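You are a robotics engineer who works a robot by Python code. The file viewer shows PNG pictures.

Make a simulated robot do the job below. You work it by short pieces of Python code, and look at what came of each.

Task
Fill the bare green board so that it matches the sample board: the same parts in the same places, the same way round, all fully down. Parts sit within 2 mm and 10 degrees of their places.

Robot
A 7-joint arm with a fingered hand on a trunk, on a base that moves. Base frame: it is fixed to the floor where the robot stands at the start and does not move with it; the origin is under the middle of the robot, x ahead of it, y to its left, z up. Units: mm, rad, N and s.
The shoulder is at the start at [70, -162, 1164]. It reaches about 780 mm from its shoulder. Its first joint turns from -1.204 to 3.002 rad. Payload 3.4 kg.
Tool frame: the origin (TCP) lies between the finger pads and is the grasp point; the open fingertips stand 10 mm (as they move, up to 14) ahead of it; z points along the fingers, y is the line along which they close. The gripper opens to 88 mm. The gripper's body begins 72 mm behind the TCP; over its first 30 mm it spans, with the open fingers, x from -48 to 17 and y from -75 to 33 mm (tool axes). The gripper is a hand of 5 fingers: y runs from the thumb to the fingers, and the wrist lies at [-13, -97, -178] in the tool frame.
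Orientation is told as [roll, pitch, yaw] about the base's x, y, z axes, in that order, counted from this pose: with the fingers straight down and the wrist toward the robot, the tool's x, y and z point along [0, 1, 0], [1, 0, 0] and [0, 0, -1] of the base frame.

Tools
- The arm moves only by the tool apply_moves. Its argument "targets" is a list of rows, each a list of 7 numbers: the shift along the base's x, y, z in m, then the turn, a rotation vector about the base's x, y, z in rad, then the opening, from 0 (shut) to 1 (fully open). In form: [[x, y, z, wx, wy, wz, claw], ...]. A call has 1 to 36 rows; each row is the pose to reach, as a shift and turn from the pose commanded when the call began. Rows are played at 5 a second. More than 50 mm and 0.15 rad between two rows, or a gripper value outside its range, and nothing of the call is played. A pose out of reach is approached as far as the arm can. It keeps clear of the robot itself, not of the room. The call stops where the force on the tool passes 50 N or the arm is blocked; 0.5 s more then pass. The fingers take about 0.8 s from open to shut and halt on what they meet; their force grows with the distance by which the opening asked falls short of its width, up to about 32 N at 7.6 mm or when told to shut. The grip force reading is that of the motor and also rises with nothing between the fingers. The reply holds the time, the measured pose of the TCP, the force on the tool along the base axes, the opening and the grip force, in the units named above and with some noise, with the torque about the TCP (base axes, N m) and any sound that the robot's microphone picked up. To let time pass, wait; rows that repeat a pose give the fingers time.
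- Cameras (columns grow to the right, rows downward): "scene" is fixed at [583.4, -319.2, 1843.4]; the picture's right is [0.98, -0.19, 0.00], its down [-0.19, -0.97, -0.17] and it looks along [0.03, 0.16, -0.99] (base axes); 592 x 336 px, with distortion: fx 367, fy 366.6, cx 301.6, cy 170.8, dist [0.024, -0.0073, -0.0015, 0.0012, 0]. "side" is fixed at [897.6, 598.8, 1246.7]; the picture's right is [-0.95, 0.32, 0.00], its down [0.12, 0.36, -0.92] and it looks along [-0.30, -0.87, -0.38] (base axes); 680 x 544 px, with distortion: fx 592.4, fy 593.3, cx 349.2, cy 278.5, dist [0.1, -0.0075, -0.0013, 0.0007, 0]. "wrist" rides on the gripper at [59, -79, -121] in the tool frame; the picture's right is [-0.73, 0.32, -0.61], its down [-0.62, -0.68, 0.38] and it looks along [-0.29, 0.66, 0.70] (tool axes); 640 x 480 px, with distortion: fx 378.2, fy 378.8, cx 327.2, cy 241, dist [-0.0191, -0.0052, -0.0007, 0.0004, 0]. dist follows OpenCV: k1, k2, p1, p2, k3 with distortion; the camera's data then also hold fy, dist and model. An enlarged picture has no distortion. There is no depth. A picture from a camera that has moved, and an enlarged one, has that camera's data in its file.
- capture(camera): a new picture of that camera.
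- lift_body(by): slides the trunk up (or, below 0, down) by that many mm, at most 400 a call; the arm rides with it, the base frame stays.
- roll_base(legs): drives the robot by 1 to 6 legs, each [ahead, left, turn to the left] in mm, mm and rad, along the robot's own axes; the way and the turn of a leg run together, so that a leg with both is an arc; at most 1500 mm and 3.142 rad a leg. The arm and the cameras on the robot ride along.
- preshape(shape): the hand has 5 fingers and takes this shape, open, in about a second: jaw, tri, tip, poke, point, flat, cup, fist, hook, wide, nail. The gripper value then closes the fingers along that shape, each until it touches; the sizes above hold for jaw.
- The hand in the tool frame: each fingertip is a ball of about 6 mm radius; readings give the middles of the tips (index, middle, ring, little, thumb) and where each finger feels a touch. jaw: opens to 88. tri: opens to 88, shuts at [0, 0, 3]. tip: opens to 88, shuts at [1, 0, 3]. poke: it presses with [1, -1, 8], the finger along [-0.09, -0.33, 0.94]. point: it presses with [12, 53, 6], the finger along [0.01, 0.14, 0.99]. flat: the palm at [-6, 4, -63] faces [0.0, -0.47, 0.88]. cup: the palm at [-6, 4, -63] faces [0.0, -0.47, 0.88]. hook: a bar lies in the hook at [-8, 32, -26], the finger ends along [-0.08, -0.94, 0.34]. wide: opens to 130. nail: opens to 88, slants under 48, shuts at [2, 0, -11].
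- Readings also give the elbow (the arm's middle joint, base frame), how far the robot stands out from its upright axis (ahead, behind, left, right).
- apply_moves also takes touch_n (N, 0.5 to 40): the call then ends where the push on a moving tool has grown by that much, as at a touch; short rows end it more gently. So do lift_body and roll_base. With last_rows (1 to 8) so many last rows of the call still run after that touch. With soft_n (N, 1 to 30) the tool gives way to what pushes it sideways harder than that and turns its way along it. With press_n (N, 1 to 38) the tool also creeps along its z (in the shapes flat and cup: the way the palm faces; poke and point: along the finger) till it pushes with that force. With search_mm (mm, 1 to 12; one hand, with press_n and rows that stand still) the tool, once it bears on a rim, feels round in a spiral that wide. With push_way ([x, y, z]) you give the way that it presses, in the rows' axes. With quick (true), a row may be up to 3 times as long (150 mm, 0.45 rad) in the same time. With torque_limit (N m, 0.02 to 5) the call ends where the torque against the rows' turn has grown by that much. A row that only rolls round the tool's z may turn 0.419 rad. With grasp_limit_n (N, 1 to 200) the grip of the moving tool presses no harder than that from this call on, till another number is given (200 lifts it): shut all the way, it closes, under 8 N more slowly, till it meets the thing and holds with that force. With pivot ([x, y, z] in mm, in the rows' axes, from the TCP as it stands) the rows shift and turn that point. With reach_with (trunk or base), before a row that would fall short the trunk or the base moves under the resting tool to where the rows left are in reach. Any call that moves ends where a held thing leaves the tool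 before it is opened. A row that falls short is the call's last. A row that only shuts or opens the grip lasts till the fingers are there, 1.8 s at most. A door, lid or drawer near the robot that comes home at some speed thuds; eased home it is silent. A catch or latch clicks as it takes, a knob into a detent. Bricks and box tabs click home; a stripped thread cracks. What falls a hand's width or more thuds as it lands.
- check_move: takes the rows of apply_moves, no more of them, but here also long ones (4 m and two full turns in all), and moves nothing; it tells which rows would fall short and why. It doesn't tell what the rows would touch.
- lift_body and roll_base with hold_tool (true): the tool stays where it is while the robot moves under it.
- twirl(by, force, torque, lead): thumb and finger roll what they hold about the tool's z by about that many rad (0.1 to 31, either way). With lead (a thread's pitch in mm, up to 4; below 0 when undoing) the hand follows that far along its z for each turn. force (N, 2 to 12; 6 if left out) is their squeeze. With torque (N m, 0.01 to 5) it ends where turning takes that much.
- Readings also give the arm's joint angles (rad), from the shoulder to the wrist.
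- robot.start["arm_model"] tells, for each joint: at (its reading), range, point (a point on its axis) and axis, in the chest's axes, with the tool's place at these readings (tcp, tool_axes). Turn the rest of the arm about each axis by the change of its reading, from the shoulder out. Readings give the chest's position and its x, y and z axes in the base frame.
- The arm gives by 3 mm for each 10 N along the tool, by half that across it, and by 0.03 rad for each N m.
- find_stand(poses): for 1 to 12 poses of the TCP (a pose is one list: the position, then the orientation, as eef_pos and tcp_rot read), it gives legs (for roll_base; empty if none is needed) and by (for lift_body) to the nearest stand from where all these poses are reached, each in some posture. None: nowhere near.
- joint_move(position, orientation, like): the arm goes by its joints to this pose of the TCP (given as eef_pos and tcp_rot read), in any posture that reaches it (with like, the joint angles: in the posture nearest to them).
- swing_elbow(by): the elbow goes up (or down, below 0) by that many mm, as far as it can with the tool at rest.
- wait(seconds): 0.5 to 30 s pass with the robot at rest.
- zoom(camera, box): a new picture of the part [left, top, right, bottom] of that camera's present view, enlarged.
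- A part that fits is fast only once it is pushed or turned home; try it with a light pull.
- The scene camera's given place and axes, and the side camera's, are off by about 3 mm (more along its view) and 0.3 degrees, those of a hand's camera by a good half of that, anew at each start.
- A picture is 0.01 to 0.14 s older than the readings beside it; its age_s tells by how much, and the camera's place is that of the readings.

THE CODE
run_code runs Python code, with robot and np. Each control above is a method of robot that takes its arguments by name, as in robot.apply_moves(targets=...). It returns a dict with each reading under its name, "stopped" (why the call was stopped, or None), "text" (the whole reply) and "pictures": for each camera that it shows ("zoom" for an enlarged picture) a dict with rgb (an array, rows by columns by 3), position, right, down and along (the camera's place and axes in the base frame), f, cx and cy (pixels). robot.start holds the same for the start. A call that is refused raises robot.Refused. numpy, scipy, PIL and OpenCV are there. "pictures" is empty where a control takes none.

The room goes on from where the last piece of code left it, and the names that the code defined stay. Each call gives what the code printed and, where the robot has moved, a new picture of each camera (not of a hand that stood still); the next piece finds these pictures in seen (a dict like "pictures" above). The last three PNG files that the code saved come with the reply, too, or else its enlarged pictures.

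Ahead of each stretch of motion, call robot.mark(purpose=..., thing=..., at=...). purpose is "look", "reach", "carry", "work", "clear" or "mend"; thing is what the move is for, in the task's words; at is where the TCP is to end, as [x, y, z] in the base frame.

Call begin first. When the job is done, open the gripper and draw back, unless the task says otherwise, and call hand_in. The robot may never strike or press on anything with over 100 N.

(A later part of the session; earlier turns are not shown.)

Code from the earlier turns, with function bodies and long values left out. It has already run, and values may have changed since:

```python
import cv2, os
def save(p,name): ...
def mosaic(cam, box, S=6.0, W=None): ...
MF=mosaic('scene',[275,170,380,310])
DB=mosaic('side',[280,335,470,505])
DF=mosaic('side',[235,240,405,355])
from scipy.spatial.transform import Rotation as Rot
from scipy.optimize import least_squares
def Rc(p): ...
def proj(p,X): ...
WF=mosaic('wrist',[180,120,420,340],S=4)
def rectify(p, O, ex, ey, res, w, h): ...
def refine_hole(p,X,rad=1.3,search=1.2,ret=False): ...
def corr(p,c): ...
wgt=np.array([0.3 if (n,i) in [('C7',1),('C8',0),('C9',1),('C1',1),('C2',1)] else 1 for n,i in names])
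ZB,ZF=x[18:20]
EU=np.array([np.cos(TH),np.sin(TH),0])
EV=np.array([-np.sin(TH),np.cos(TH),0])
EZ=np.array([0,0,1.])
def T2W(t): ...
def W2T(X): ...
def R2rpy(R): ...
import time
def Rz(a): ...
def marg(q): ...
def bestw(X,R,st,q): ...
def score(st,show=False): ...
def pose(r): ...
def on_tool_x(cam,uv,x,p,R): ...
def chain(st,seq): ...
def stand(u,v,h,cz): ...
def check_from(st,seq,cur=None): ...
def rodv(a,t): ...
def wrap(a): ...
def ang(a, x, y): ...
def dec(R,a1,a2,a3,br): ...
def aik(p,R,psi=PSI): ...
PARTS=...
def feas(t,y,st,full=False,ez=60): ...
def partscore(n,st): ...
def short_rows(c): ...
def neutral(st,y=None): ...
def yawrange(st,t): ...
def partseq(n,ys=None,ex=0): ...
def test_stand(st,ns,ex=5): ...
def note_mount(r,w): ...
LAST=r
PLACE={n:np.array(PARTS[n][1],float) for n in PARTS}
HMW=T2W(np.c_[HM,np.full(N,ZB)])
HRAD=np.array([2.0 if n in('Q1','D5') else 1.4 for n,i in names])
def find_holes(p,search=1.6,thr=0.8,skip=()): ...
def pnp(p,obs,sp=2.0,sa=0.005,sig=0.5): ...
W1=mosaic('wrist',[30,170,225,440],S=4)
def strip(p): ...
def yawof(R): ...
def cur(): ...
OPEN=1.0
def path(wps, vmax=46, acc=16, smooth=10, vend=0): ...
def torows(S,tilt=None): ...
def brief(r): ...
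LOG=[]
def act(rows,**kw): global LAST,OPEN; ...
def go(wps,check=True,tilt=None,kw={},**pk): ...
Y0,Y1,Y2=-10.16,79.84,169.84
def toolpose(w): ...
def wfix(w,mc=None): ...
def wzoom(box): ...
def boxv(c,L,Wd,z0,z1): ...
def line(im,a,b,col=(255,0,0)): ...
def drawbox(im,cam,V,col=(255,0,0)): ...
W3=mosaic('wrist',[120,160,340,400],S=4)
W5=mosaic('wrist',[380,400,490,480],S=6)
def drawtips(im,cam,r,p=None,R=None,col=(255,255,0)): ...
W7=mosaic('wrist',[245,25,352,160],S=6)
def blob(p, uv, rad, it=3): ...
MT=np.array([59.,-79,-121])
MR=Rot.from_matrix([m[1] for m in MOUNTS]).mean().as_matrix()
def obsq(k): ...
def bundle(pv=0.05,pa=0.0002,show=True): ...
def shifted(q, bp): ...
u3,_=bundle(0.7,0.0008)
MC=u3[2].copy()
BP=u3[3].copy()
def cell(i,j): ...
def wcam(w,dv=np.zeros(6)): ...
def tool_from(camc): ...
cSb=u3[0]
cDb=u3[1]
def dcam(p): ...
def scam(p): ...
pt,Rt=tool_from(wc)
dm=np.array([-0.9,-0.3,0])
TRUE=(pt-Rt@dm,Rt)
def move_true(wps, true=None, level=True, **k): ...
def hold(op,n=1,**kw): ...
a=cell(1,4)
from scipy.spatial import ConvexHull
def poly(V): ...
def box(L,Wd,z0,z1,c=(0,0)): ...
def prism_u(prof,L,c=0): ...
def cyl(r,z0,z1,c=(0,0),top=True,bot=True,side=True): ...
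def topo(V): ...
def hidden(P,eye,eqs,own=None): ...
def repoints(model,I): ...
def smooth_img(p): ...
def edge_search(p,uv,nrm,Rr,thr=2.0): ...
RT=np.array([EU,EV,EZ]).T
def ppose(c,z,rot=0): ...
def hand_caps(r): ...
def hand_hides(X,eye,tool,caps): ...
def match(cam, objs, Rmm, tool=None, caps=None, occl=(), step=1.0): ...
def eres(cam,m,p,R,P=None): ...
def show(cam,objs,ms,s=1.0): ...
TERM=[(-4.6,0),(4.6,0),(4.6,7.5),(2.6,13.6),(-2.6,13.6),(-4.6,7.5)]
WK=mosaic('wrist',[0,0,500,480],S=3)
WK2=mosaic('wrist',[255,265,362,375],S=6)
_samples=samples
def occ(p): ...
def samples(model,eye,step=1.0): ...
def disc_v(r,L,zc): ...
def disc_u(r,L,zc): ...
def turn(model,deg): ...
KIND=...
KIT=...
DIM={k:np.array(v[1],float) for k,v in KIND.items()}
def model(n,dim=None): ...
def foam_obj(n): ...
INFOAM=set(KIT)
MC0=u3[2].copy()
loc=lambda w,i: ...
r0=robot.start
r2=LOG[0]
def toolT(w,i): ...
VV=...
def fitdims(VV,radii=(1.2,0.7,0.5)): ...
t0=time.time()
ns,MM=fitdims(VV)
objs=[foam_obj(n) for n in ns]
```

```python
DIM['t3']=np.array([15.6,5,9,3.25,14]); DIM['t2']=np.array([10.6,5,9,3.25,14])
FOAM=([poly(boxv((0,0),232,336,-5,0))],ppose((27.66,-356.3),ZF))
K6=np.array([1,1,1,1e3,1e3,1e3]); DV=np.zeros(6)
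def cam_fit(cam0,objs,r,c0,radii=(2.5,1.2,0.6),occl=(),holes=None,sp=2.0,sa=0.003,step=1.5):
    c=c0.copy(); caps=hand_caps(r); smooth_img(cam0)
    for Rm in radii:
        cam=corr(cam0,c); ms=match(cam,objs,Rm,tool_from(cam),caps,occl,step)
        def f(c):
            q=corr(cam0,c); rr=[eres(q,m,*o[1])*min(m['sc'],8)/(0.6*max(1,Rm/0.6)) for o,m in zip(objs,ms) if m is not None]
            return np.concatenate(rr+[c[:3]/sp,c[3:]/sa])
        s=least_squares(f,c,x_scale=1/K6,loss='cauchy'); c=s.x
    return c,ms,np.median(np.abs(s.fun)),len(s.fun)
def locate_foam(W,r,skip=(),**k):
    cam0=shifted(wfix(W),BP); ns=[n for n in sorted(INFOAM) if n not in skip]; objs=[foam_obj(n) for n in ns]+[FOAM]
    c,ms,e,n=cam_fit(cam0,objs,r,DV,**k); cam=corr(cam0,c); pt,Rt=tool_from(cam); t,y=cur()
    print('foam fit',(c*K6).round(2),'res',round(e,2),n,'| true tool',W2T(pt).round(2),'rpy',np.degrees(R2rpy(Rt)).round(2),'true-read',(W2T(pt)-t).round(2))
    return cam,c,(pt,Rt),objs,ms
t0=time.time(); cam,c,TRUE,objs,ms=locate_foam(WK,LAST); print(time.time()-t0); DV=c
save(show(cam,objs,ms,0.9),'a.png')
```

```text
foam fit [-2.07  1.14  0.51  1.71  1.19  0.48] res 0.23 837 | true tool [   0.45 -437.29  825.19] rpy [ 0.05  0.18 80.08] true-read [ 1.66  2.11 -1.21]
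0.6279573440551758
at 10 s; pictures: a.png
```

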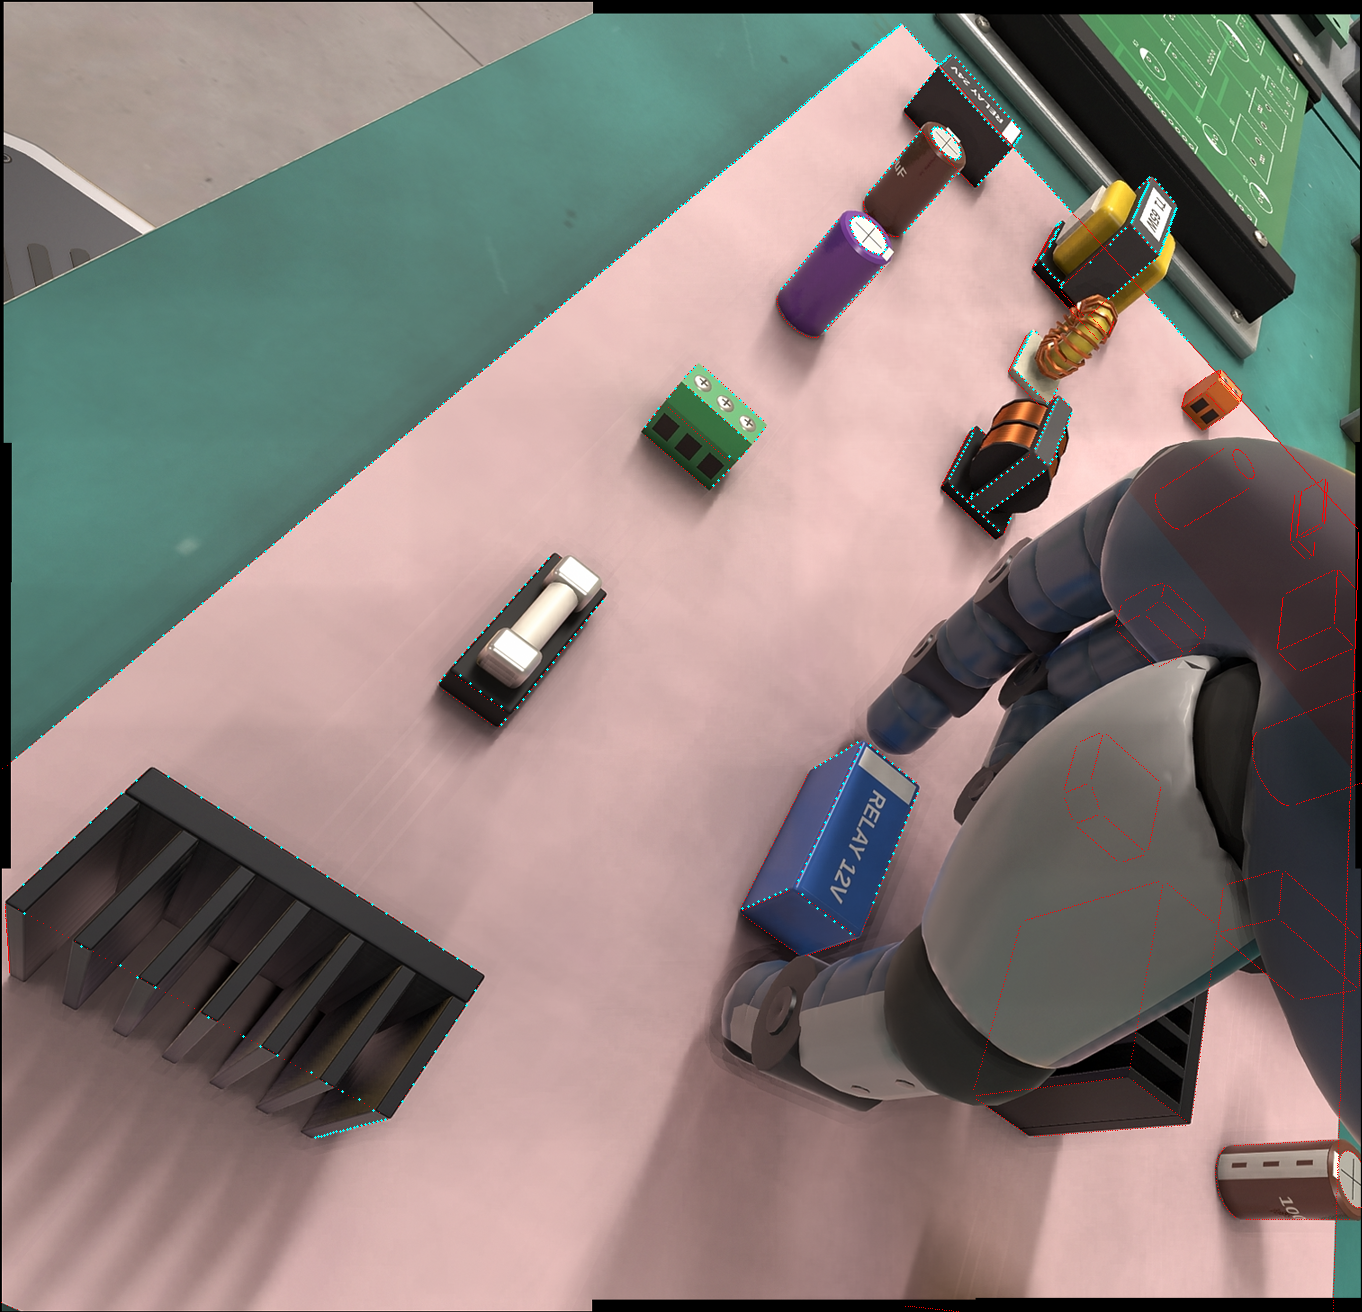

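```python
r=hold(0,1,grasp_limit_n=16); print(r['text'])
```

```text
t 12.0 stop: None | T [  -1.39 -439.54  826.5 ] yaw 80.1 rp [0.0, 0.003] F [-0.6, 0.5, 0.8] open 21.8 grip 16.1 idx [-0.7, 17.6, 2.7] th [0.5, -17.7, 3.3] q [1.86, 2.31, -2.4, 1.71, 2.03, -0.87, -1.59]
     mean force : [-0.09, 0.1, -0.17]
     touch : [[0.8, 14.5, 2.2], None, None, None, [0.3, -14.4, 3.1]]
     joints allow a turn about the tool's z of : [0.698, -0.873]
time_s: 12.0
eef_pos: [601.1, -422.4, 826.5]
tcp_rot: [0.0, 0.003, 1.398]
ft_force: [-0.6, 0.5, 0.8]
mean force: [-0.09, 0.1, -0.17]
moment: [-0.02, 0.02, 0.0]
opening: 21.8
grasp_force: 16.1
shape: tip
fingertips: [[-0.7, 17.6, 2.7], [-6.9, -3.2, -44.0], [-21.4, -5.9, -49.8], [-30.2, -7.4, -55.0], [0.5, -17.7, 3.3]]
touch: [[0.8, 14.5, 2.2], -, -, -, [0.3, -14.4, 3.1]]
joint angles: [1.859, 2.309, -2.396, 1.712, 2.028, -0.867, -1.593]
elbow: [382.0, -549.9, 1149.6]
joints allow a turn about the tool's z of: [0.698, -0.873]
trunk travel left (down, up): [-715.0, 225.0]
robot x, y, heading: [204.4, -172.4, 0.705]
stands out: [261.0, 261.0, 261.0, 577.0]
chest position: [205.9, -175.1, 1226.1]
chest axes: [[0.7635, 0.6458, 0.001], [-0.6458, 0.7635, 0.0025], [0.0008, -0.0025, 1.0]]
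at 12 s; pictures: scene, wrist, side
```

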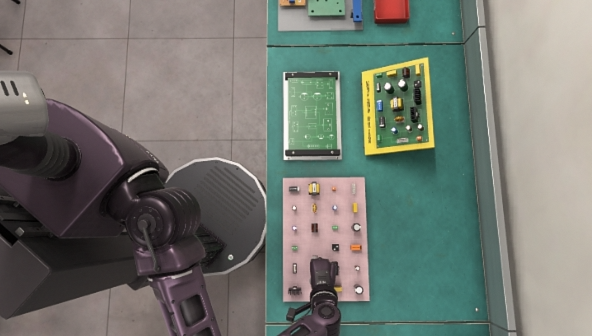

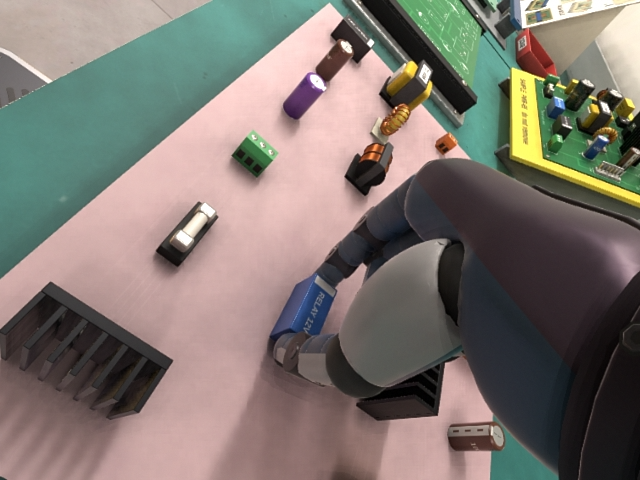

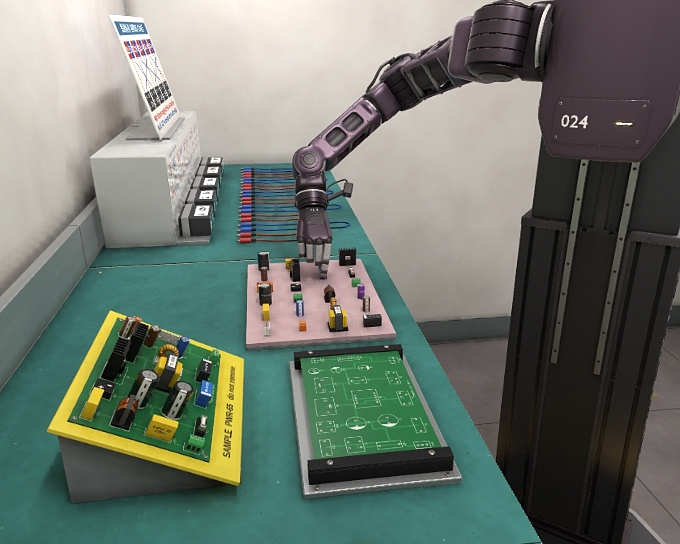

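```python
WG=mosaic('wrist',[255,255,362,375],S=6); save(cv2.resize(WG['rgb'],None,fx=1.5,fy=1.5,interpolation=cv2.INTER_CUBIC),'a.png')
DG=mosaic('side',[270,215,383,305],S=6); save(cv2.resize(DG['rgb'][150:450,200:480],None,fx=3,fy=3,interpolation=cv2.INTER_CUBIC),'b.png')
WK3=mosaic('wrist',[0,0,500,480],S=3); cam,c,TRUE,objs,ms=locate_foam(WK3,LAST,skip=('K1',))
def pmove(ps,d): return ps[0]+d[:3],Rot.from_rotvec(d[3:]).as_matrix()@ps[1]
def part_fit(mod,ps0,cams,r,tool,radii=(1.5,0.8,0.4),occl=(),sp=(1.5,1.5,1.5),sa=(0.05,0.05,0.05),piv=8):
    # small move of the part about a point piv mm above its base
    caps=hand_caps(r) if r is not None else None; d=np.zeros(6); c0=ps0[0]+ps0[1]@[0,0,piv]
    def at(d): Rd=Rot.from_rotvec(d[3:]).as_matrix(); return c0+d[:3]+Rd@(ps0[0]-c0),Rd@ps0[1]
    for Rm in radii:
        ms=[match(cam,[(mod,at(d))],Rm,tool,caps,occl,0.6)[0] for cam in cams]
        def f(d):
            ps=at(d); return np.concatenate([eres(cam,m,*ps)*min(m['sc'],8)/(0.8*max(1,Rm/0.5)) for cam,m in zip(cams,ms) if m is not None]+[d[:3]/sp,d[3:]/sa])
        s=least_squares(f,d,x_scale=[1,1,1,.05,.05,.05],loss='cauchy'); d=s.x
    sd=np.sqrt(np.diag(np.linalg.inv(s.jac.T@s.jac)))
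    return at(d),ms,sd,np.median(np.abs(s.fun))
def tell(ps,c,z,rot=0):
    e=W2T(ps[0])-[c[0],c[1],z]; a=np.degrees(RT.T@Rot.from_matrix(ps[1]@(RT@Rz(np.radians(rot))).T).as_rotvec()); return e,a
def same(cam,W): q=dict(W); q.pop('sm',None); q.update({k:cam[k] for k in('position','right','down','along')}); return q
cg=same(cam,WG); ps,ms,sd,e=part_fit(model('K1'),foam_obj('K1')[1],[cg],LAST,TRUE); print(tell(ps,cell(1,4),ZF),sd,e)
save(show(cg,[(model('K1'),ps)],ms,1.5),'c.png')
```

```text
foam fit [-2.04  1.1   0.38  1.79  1.43  0.43] res 0.2 781 | true tool [   0.34 -437.38  825.11] rpy [ 0.07  0.2  80.09] true-read [ 1.73  2.16 -1.39]
(array([ 0.775,  0.77 , -1.701]), array([-1.206,  2.886, -1.348])) [0.102 0.115 0.194 0.007 0.002 0.003] 0.058055577957582476
at 12 s; pictures: a.png, b.png, c.png
```

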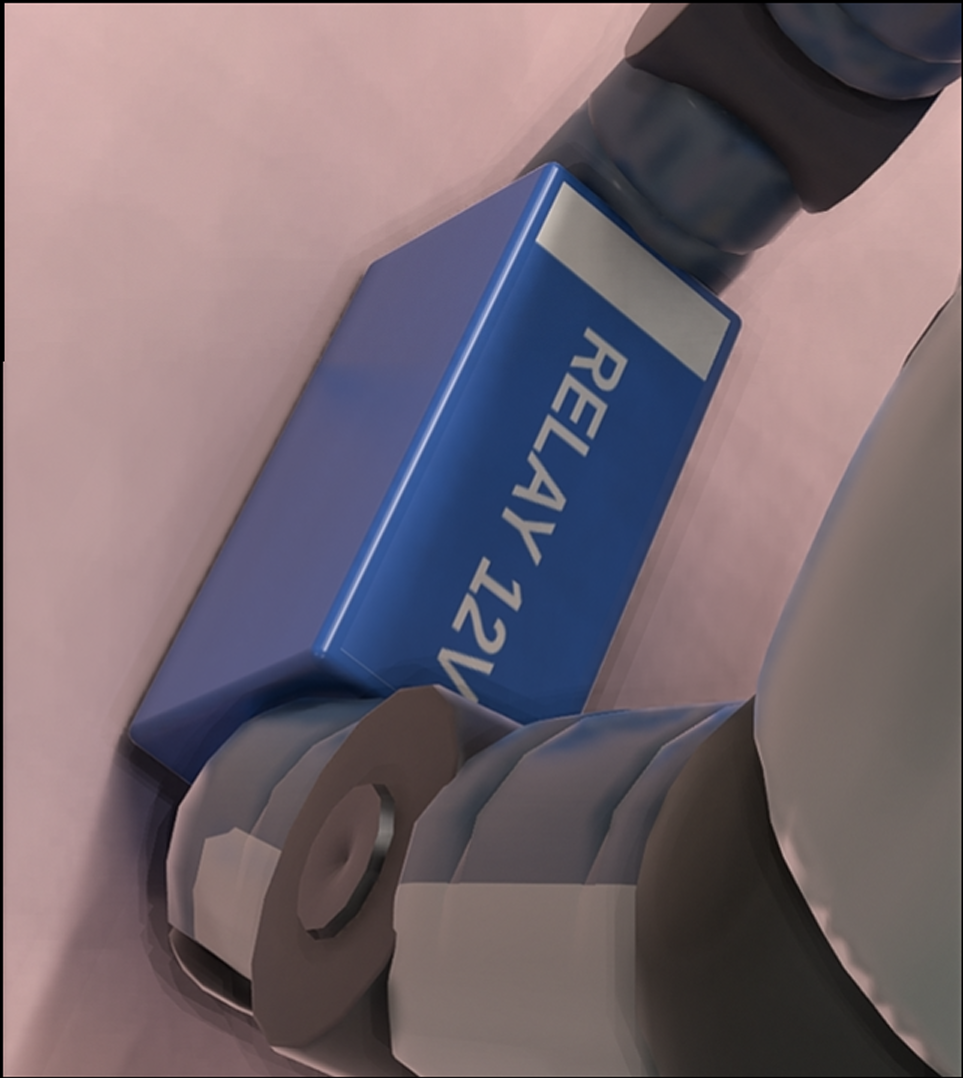

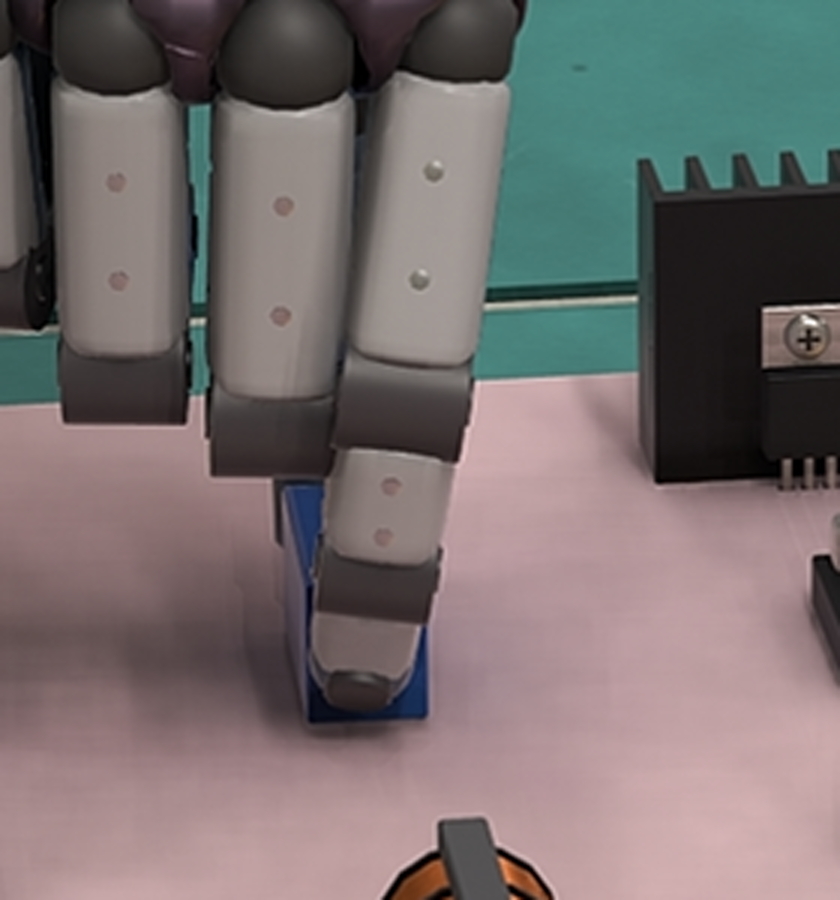

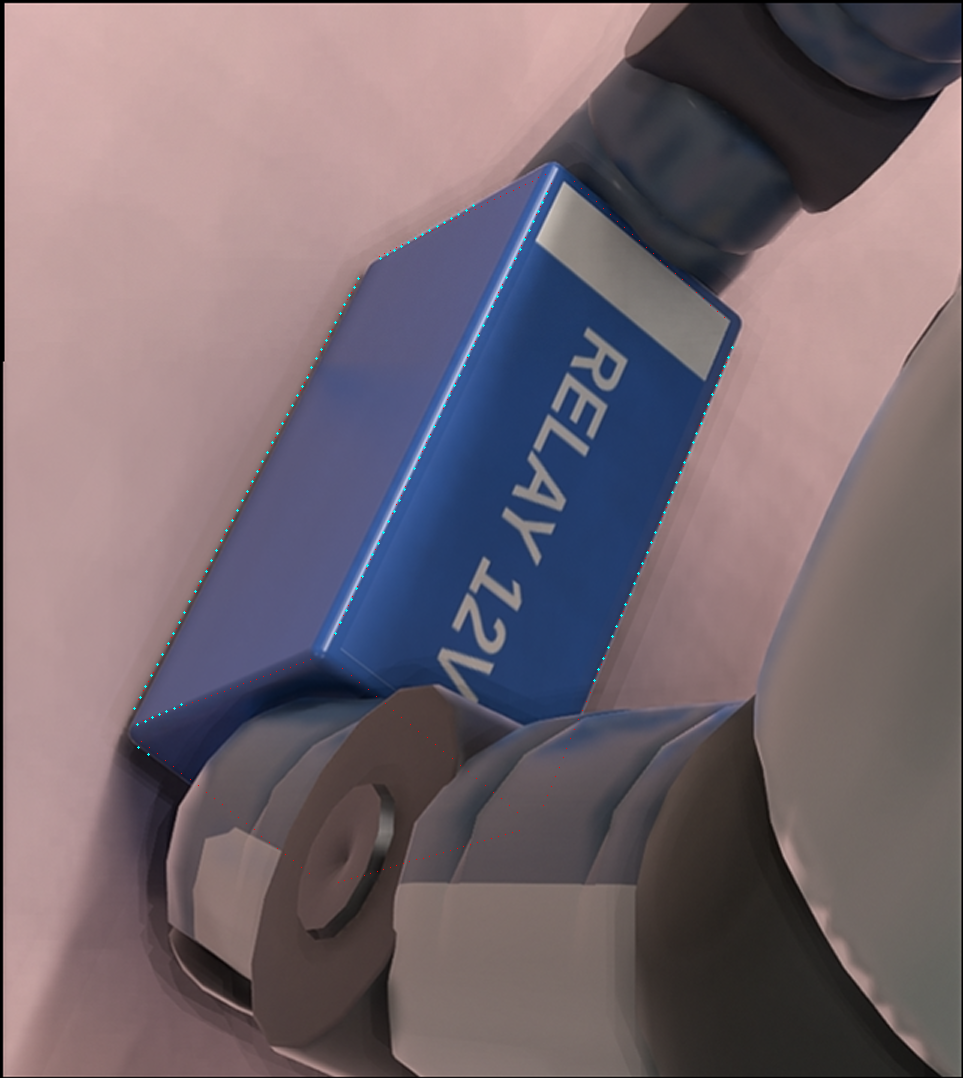

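```python
REF=dict(cam=same(cam,WK2))
b=PLACE['K1']; t=W2T(TRUE[0])
robot.mark(purpose='carry',thing='blue relay K1',at=list(T2W([*b,ZB+14]).round(1)))
r=move_true([(t[0],t[1],ZF+72,Y1,0),(b[0]+0.7,b[1],ZB+62,Y1,0),(b[0]+0.7,b[1],ZB+14+12,Y1,0)],smooth=12)
```

```text
16 rows
t 15.8 stop: None | T [-53.13   4.5  850.7 ] yaw 79.7 rp [0.003, 0.003] F [0.7, -1.1, -0.3] open 23.7 grip 16.6 idx [3.1, 17.7, 3.9] th [5.9, -17.2, 2.3] q [1.31, 0.92, -1.97, 1.95, 0.63, -0.56, 0.86]
     touch : [[4.2, 15.3, 3.1], None, None, None, [5.6, -13.7, 2.8]]
     joints allow a turn about the tool's z of : [0.873, -0.349]
at 16 s; pictures: scene, wrist, side
```

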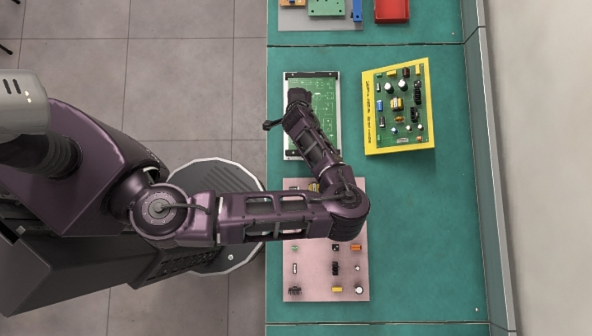

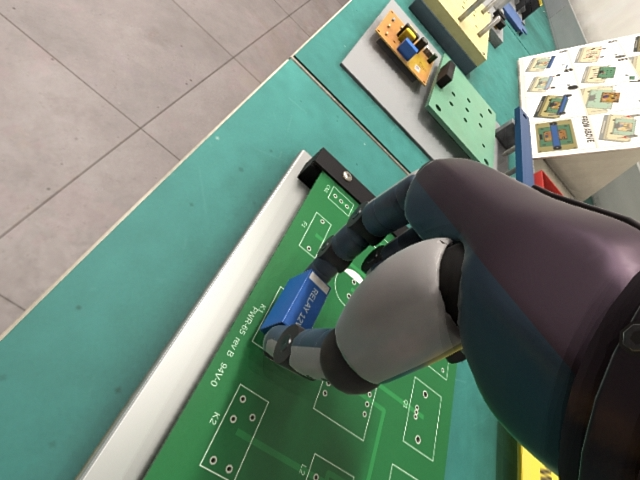

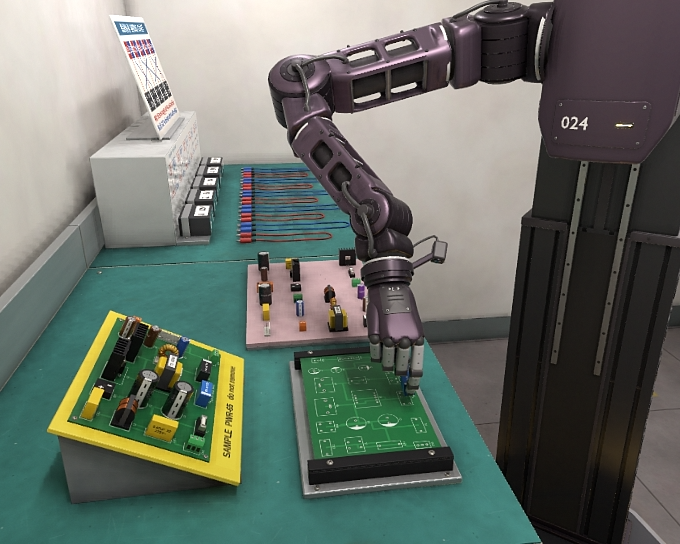

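```python
WG=mosaic('wrist',[245,255,352,375],S=6); save(cv2.resize(WG['rgb'],None,fx=1.5,fy=1.5,interpolation=cv2.INTER_CUBIC),'a.png')
DG=mosaic('side',[355,345,468,435],S=6); save(cv2.resize(DG['rgb'][80:450,130:480],None,fx=3,fy=3,interpolation=cv2.INTER_CUBIC),'b.png')
print(LAST['text'])
```

```text
time_s: 15.8
eef_pos: [628.5, 23.8, 850.7]
tcp_rot: [0.003, 0.003, 1.391]
ft_force: [0.7, -1.1, -0.3]
moment: [0.0, 0.0, 0.01]
opening: 23.7
grasp_force: 16.6
shape: tip
fingertips: [[3.1, 17.7, 3.9], [-6.7, -1.8, -48.3], [-20.6, -5.2, -55.6], [-31.1, -5.8, -58.9], [5.9, -17.2, 2.3]]
touch: [[4.2, 15.3, 3.1], -, -, -, [5.6, -13.7, 2.8]]
joint angles: [1.312, 0.916, -1.967, 1.946, 0.627, -0.565, 0.855]
elbow: [662.0, -297.9, 1162.3]
joints allow a turn about the tool's z of: [0.873, -0.349]
trunk travel left (down, up): [-715.0, 225.0]
robot x, y, heading: [204.4, -172.4, 0.705]
stands out: [498.0, 261.0, 261.0, 464.0]
chest position: [205.2, -173.8, 1225.1]
chest axes: [[0.7635, 0.6459, -0.0005], [-0.6459, 0.7635, 0.0019], [0.0016, -0.0011, 1.0]]
at 16 s; pictures: a.png, b.png
```

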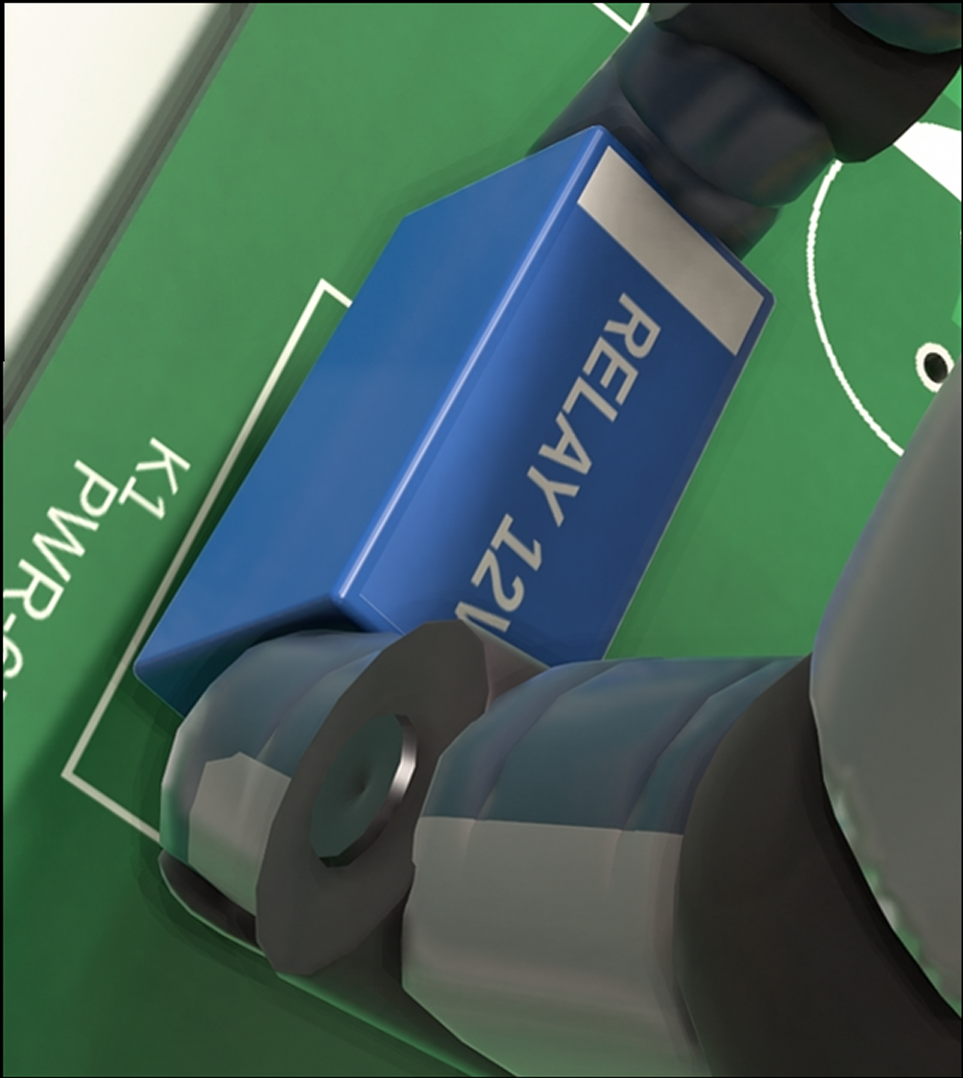

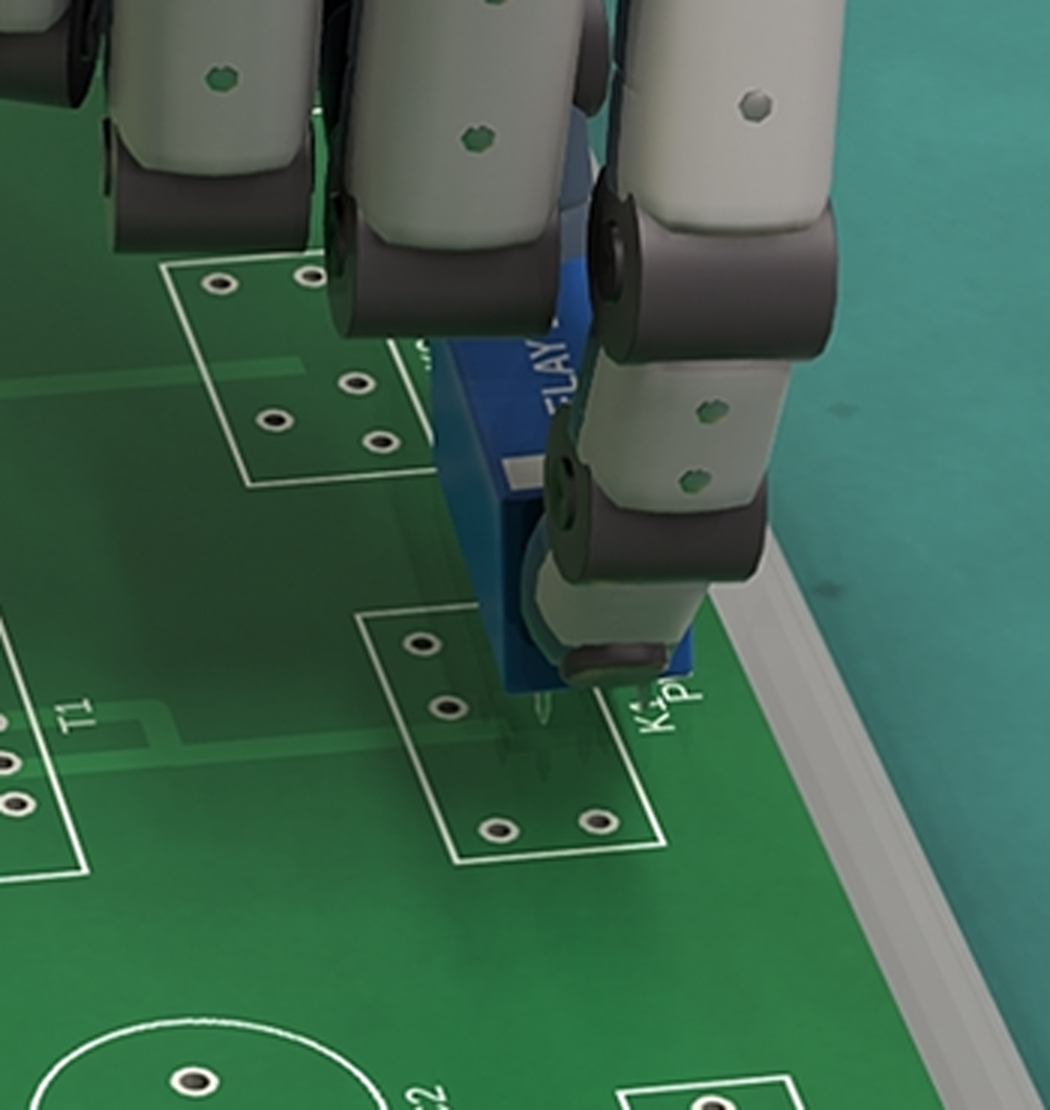

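```python
OFF=np.array([1.5,2.0,-1.3])
def cam_from_tool(W,p,R):
    Rt=Rot.from_rotvec(MC[3:]).as_matrix()@MR.T; q=dict(W); q.pop('sm',None); q['position']=p+R@(MT+MC[:3]); q['right'],q['down'],q['along']=(R@Rt).T; return q
def prior_cam(W,r=None):
    p,R=pose(r or LAST); return cam_from_tool(W,p+RT@OFF,R)
BREF=rectify(dcam(DB),T2W([0,0,ZB]),EU,EV,0.25,601,881)[...,0].astype(np.float32)
hp=lambda a: np.clip(a-cv2.GaussianBlur(a,(0,0),5),-10,60)
BREFh=hp(BREF); ONBOARD={}
def board_objs(): return [(model(n),ppose(PLACE[n],ZB,PARTS[n][2])) for n in ONBOARD]
def locate_board(W,r=None,held=None,quiet=False):
    r=r or LAST; cam=prior_cam(W,r); caps=hand_caps(r); tool=tool_from(cam)
    im=hp(rectify(cam,T2W([0,0,ZB]),EU,EV,0.25,601,881)[...,0].astype(np.float32))
    u_,v_=np.meshgrid((np.arange(0,601,8)-300)*0.25,-(np.arange(0,881,8)-440)*0.25); X=T2W(np.stack([u_.ravel(),v_.ravel(),np.full(u_.size,ZB)],1))
    blk=board_objs()+([held] if held else [])
    def vis(X,cam):
        ok=~hand_hides(X,cam['position'],tool,caps)&(((X-cam['position'])@cam['along'])>30)
        for m,(p,R) in blk: ok&=~hidden((X-p)@R,R.T@(cam['position']-p),[e-[0,0,0,1.5] for e in samples(m,R.T@(cam['position']-p),50)[3]])
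        uv=proj(cam,X); h,w=cam['rgb'].shape[:2]; return ok&(uv[:,0]>25)&(uv[:,0]<w-25)&(uv[:,1]>25)&(uv[:,1]<h-25)
    mask=cv2.resize((vis(X,cam)&(u_.ravel()>-70)&(u_.ravel()<65)).reshape(u_.shape).astype(np.float32),(601,881))
    cc=cv2.matchTemplate(im*mask,BREFh[22:-22,22:-22],cv2.TM_CCORR); j,i=np.unravel_index(cc.argmax(),cc.shape); sh=EU*(i-22)*0.25-EV*(j-22)*0.25
    cam0=cam; c=np.r_[-sh,0,0,0]
    for search in(1.5,0.7):
        cam=corr(cam0,c); ok=vis(HMW,cam); ob=[]
        for k in np.where(ok&(wgt==1))[0]:
            a,s,Y=refine_hole(cam,HMW[k],HRAD[k],search)
            if s>0.8: ob.append((k,a,s))
        Xh=HMW[[o[0] for o in ob]]; uv=np.array([o[1] for o in ob])
        s=least_squares(lambda c:np.r_[((proj(corr(cam0,c),Xh)-uv)/0.4).ravel(),c[:3]/2.5,c[3:]/0.003],c,x_scale=1/K6,loss='cauchy'); c=s.x
    cam=corr(cam0,c); pt,Rt=tool_from(cam); t,y=W2T(pose(r)[0]),yawof(pose(r)[1])
    if not quiet: print('board fit',len(ob),'holes, res',np.abs(proj(cam,Xh)-uv).mean().round(2),(c*K6).round(2),'| true tool',W2T(pt).round(2),'rpy',np.degrees(R2rpy(Rt)).round(2),'true-read',(W2T(pt)-t).round(2))
    return cam,(pt,Rt)
WB2=mosaic('wrist',[150,150,480,480],S=4)
cam,TRUE=locate_board(WB2); cg=same(cam,WG); dg=dcam(DG)
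p0=TRUE[0]+TRUE[1]@[5,0.7,14]; ps=(p0,RT@Rz(np.radians(-4)))
for _ in range(2): ps,ms,sd,e=part_fit(model('K1'),ps,[cg,dg],LAST,TRUE,radii=(2.5,1.5,0.8,0.4),sp=(2,2,2),sa=(0.1,0.1,0.1)); print(tell(ps,b,ZB),sd,e)
def showcrop(cam,objs,ms,X,half,s):
    im=show(cam,objs,ms,s); uv=(proj(cam,X)*s).astype(int); h=int(half*cam['f']/((X-cam['position'])@cam['along'])*s)
    im=cv2.copyMakeBorder(im,h,h,h,h,cv2.BORDER_CONSTANT); return im[uv[1]:uv[1]+2*h,uv[0]:uv[0]+2*h]
def pair(cg,dg,mod,ps,ms,half=22,size=640):
    X=ps[0]+[0,0,6]; ims=[]
    for c_,m in zip((cg,dg),ms):
        s=size/(2*half*c_['f']/((X-c_['position'])@c_['along'])); ims.append(cv2.resize(showcrop(c_,[(mod,ps)],[m],X,half,s),(size,size)))
    return np.hstack(ims)
save(pair(cg,dg,model('K1'),ps,ms),'a.png')
```

```text
board fit 12 holes, res 0.05 [-1.87 -0.54  0.61  0.54 -2.57  0.9 ] | true tool [-53.15   5.81 850.23] rpy [ 0.03  0.11 79.75] true-read [-0.02  1.31 -0.47]
(array([-4.944, -1.876, 12.222]), array([-0.756,  8.502, -3.787])) [0.055 0.064 0.107 0.01  0.003 0.004] 0.3143628757525424
(array([-5.208, -2.171, 12.612]), array([-2.567,  8.898, -4.723])) [0.075 0.075 0.142 0.011 0.004 0.004] 0.3118810048029954
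at 16 s; pictures: a.png
```

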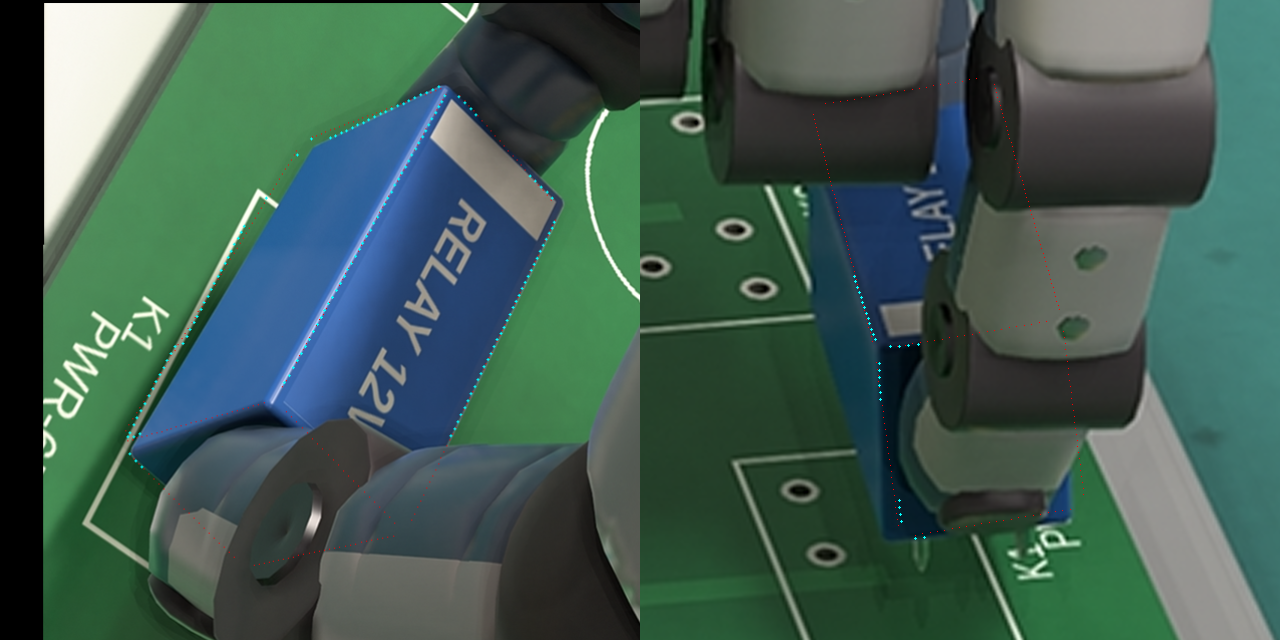

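```python
w1=loc(W1,1); SILK=rectify(w1,T2W([0,0,ZB]),EU,EV,0.1,1501,2201)
g=SILK[...,0].astype(np.float32); SM=((g-cv2.medianBlur(SILK[...,0],61).astype(np.float32))>45).astype(np.uint8); SM[:,:45]=0; SM[:,1420:]=0
SMd=cv2.dilate(SM,cv2.getStructuringElement(cv2.MORPH_ELLIPSE,(7,7)))
def add_silk(cam):
    h,w=cam['rgb'].shape[:2]; t=np.array([[-75,110],[75,110],[75,-110],[-75,-110.]])
    # homography from the board picture to this picture
    Rm=Rc(cam); Kc=np.array([[cam['f'],0,cam['cx']],[0,cam['f'],cam['cy']],[0,0,1]]); Hm=Kc@Rm@np.c_[EU*0.1,-EV*0.1,T2W([-75,110,ZB])-cam['position']]
    m=cv2.warpPerspective(SMd,Hm,(w,h),flags=cv2.INTER_NEAREST)>0
    rgb=cam['rgb'].astype(np.float32); k=int(cam['f']/np.linalg.norm(cam['position']-T2W([0,0,ZB]))*1.6)//2*2+1; k=max(5,min(k,31))
    th=cv2.morphologyEx(rgb[...,0],cv2.MORPH_TOPHAT,np.ones((k,k),np.uint8))
    white=(th>14)&(rgb[...,0]>0.62*rgb[...,1])&(rgb[...,0]<1.12*rgb[...,1])&(rgb[...,2]<1.1*rgb[...,1])
    cam['bad']=cv2.dilate((m&white).astype(np.uint8),np.ones((7,7),np.uint8)).astype(np.float32); return cam
def edge_search(p,uv,nrm,Rr,thr=1.5):
    im=smooth_img(p); s=np.arange(-Rr-1,Rr+1.01,0.5); tg=np.c_[-nrm[:,1],nrm[:,0]]
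    prof=0
    for o in(-2,0,2):
        xy=(uv[:,None]+s[None,:,None]*nrm[:,None]+o*tg[:,None]).astype(np.float32); prof=prof+cv2.remap(im,xy[...,0],xy[...,1],cv2.INTER_LINEAR,borderMode=cv2.BORDER_REPLICATE)/3
    g=np.linalg.norm(prof[:,2:]-prof[:,:-2],axis=2); s=s[1:-1]; pk=np.zeros_like(g); mid=(g[:,1:-1]>=g[:,2:])&(g[:,1:-1]>g[:,:-2]); pk[:,1:-1]=g[:,1:-1]*mid
    if 'bad' in p:
        xy=(uv[:,None]+s[None,:,None]*nrm[:,None]).astype(np.float32); pk*=cv2.remap(p['bad'],xy[...,0],xy[...,1],cv2.INTER_NEAREST)<0.5
    k=(np.sqrt(np.minimum(pk,14))*np.exp(-0.5*(s/(0.8*Rr))**2)).argmax(1).clip(1,len(s)-2); i=np.arange(len(g)); a,b,c=g[i,k-1],g[i,k],g[i,k+1]
    d=s[k]+0.25*(a-c)/np.minimum(a-2*b+c,-1e-6); h,w=im.shape[:2]
    ok=(pk[i,k]>thr)&(uv[:,0]>Rr+5)&(uv[:,0]<w-Rr-5)&(uv[:,1]>Rr+5)&(uv[:,1]<h-Rr-5)
    return d,ok
def same(cam,W): q={k:v for k,v in W.items() if k not in('sm','bad')}; q.update({k:cam[k] for k in('position','right','down','along')}); return q
add_silk(cg); add_silk(dg)
def support(mod,ps,cams,r,tool,occl=()):
    sc=0; n=0
    for cam in cams:
        m=match(cam,[(mod,ps)],0.35,tool,hand_caps(r) if r is not None else None,occl,0.6)[0]
        if m is not None: e=eres(cam,m,*ps)*min(m['sc'],8); sc+=np.exp(-0.5*(e/1.0)**2).sum()
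    return sc
def best_fit(mod,ps0,cams,r,tool,occl=(),n=8,spread=(0.8,0.04),seed=0,**k):
    rng=np.random.default_rng(seed); out=[]
    for i in range(n):
        d=np.r_[rng.normal(0,spread[0],3),rng.normal(0,spread[1],3)]*(i>0); c0=ps0[0]+ps0[1]@[0,0,8]; Rd=Rot.from_rotvec(d[3:]).as_matrix()
        ps,ms,sd,e=part_fit(mod,(c0+d[:3]+Rd@(ps0[0]-c0),Rd@ps0[1]),cams,r,tool,radii=(1.5,0.8,0.4),occl=occl,**k); out.append((support(mod,ps,cams,r,tool,occl),ps,ms,sd,e))
    out.sort(key=lambda o:-o[0]); return out
t0=time.time()
out=best_fit(model('K1'),(p0,RT@Rz(np.radians(-4))),[cg,dg],LAST,TRUE); print(time.time()-t0)
for o in out: print(round(o[0]),tell(o[1],b,ZB),round(o[4],2))
ps,ms=out[0][1:3]; save(pair(cg,dg,model('K1'),ps,ms),'a.png')
```

```text
0.8698787689208984
214 (array([-3.713, -1.247, 11.722]), array([-0.18 ,  4.167, -3.529])) 0.25
213 (array([-3.715, -1.251, 11.724]), array([-0.197,  4.171, -3.517])) 0.24
212 (array([-3.713, -1.248, 11.728]), array([-0.174,  4.17 , -3.522])) 0.24
212 (array([-3.714, -1.247, 11.726]), array([-0.134,  4.167, -3.526])) 0.25
209 (array([-3.711, -1.293, 11.732]), array([-0.126,  4.149, -3.442])) 0.26
193 (array([-3.676, -1.219, 11.668]), array([ 0.076,  3.454, -3.737])) 0.19
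150 (array([-3.902,  0.517, 12.537]), array([ 5.126,  3.989, -1.363])) 0.53
53 (array([-5.259, -3.129, 14.047]), array([-7.847, -8.07 , -7.987])) 1.08
at 16 s; pictures: a.png
```

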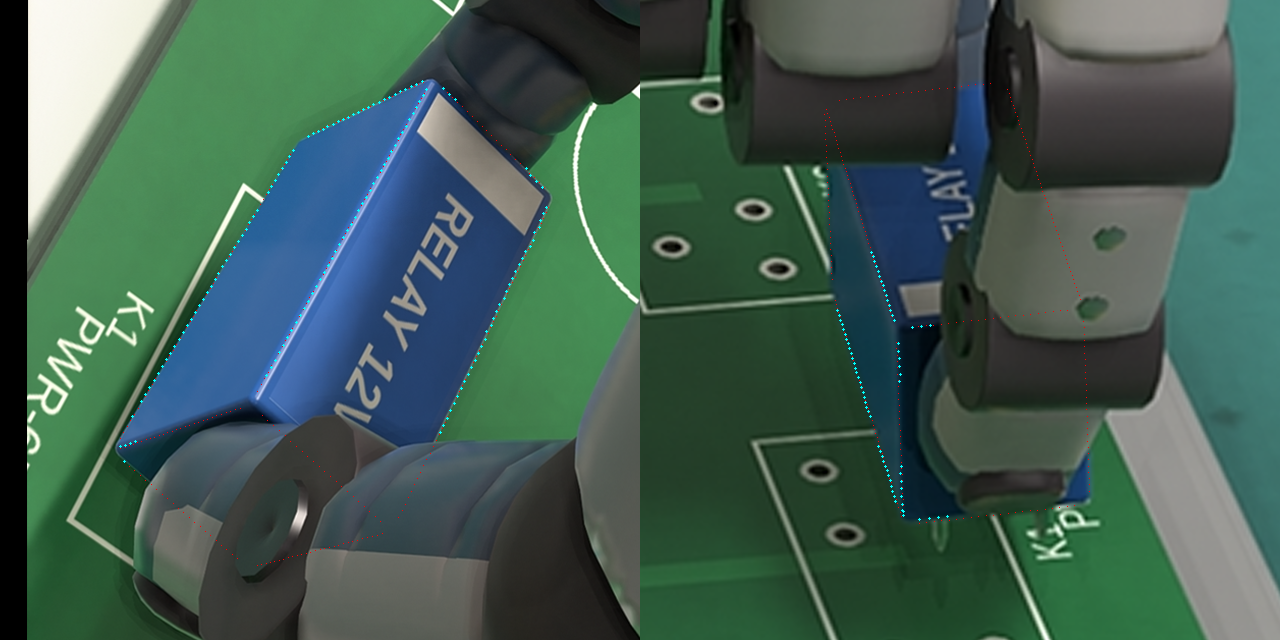

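```python
for L in(3,4,5,6): print(L,proj(dg,ps[0]+ps[1]@[3.5,12,-L]),'seen',(130+543/3,80+724/3))
def part_move(ps,c,h,rot=0,n=None,lead=None):
    # rows that bring the part from pose ps to upright at c, h above the board
    pT,RTg=ppose(c,ZB+h,rot); dR=Rot.from_matrix(RTg@ps[1].T).as_rotvec(); pt=TRUE[0]; dist=np.linalg.norm(pT-ps[0])
    n=n or int(np.clip(np.ceil(max(dist/4,np.linalg.norm(dR)/0.04)),2,8)); rows=[]
    for k in range(1,n+1):
        s=k/n; s=s*s*(3-2*s)*0.5+s*0.5; sl=min(1,s*(lead or 1)); d=pT-ps[0]; d=d*[sl,sl,s]; Rk=Rot.from_rotvec(dR*sl).as_matrix()
        rows.append([*((ps[0]+d+Rk@(pt-ps[0])-pt)/1000).tolist(),*(dR*sl).tolist(),OPEN])
    return rows
INH=(TRUE[1].T@(ps[0]-TRUE[0]),TRUE[1].T@ps[1])
r=act(part_move(ps,b,6.5))
def boxaround(camname,X,S=6):
    p0=robot.start['pictures'][camname]; H_,W_=p0['rgb'].shape[:2]; uv=proj(corr(p0,cDb if camname=='side' else cSb),X)
    return [uv[0]-W_/S/2,uv[1]-H_/S/2,uv[0]+W_/S/2,uv[1]+H_/S/2]
def zoomat(camname,X,S=6): return robot.zoom(camera=camname,box=[float(x) for x in boxaround(camname,X,S)])['pictures']['zoom']
def measure(n,guess=None,ns=6,pic=True,spread=(0.6,0.03),wbox=[235,240,362,385],name='a.png',**k):
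    global TRUE,INH,cg,dg,PS,OFF,MS_
    mod=model(n); p,R=pose(LAST); gi=guess or INH; held=(mod,(p+RT@OFF+R@gi[0],R@gi[1]))
    W=mosaic('wrist',[100,60,500,480],S=3.2); cam,TRUE=locate_board(W,held=held); OFF=W2T(TRUE[0])-W2T(p)
    ps0=(TRUE[0]+TRUE[1]@gi[0],TRUE[1]@gi[1]); cg=add_silk(same(cam,mosaic('wrist',wbox,S=6))); dg=add_silk(dcam(zoomat('side',ps0[0]+[0,0,8])))
    out=best_fit(mod,ps0,[cg,dg],LAST,TRUE,occl=[(m,p_) for m,p_ in board_objs()],n=ns,spread=spread,**k)
    for o in out[:3]: e,a=tell(o[1],PLACE[n],ZB,PARTS[n][2]); print('  fit',round(o[0]),'off',e.round(2),'deg',a.round(1),'res',round(o[4],2))
    PS,MS_=out[0][1:3]; INH=(TRUE[1].T@(PS[0]-TRUE[0]),TRUE[1].T@PS[1]); print('  in hand',INH[0].round(2),'sd',out[0][3].round(3))
    if pic: save(pair(cg,dg,mod,PS,MS_,half=max(20,PARTS[n][3]*0.9)),name)
    return PS
ps=measure('K1')
```

```text
3 [310.922 316.308] seen (311.0, 321.33333333333337)
4 [311.087 320.414] seen (311.0, 321.33333333333337)
5 [311.253 324.515] seen (311.0, 321.33333333333337)
6 [311.418 328.612] seen (311.0, 321.33333333333337)
t 17.6 stop: None | T [-51.57   6.61 846.2 ] yaw 83.19 rp [-0.073, -0.004] F [0.1, 0.8, -0.8] open 23.5 grip 16.4 idx [3.1, 17.7, 3.9] th [4.9, -16.5, 2.9] q [1.3, 0.9, -1.97, 1.95, 0.56, -0.59, 0.82]
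     touch : [[4.2, 15.4, 3.4], None, None, None, [5.3, -14.5, 2.4]]
     joints allow a turn about the tool's z of : [0.873, -0.349]
board fit 12 holes, res 0.04 [-1.48 -1.15  1.08 -1.15 -0.46  2.17] | true tool [-51.44   7.22 845.93] rpy [-4.22 -0.17 83.32] true-read [ 0.14  0.62 -0.27]
  fit 202 off [-0.64 -0.15  7.32] deg [-0.1 -0.3  0.8] res 0.27
  fit 201 off [-0.64 -0.15  7.33] deg [-0.  -0.3  0.8] res 0.28
  fit 201 off [-0.62 -0.11  7.26] deg [-0.3 -0.2  0.7] res 0.21
  in hand [ 4.56 -0.6  13.69] sd [0.025 0.045 0.044 0.004 0.002 0.002]
at 18 s; pictures: scene, wrist, side, a.png
```

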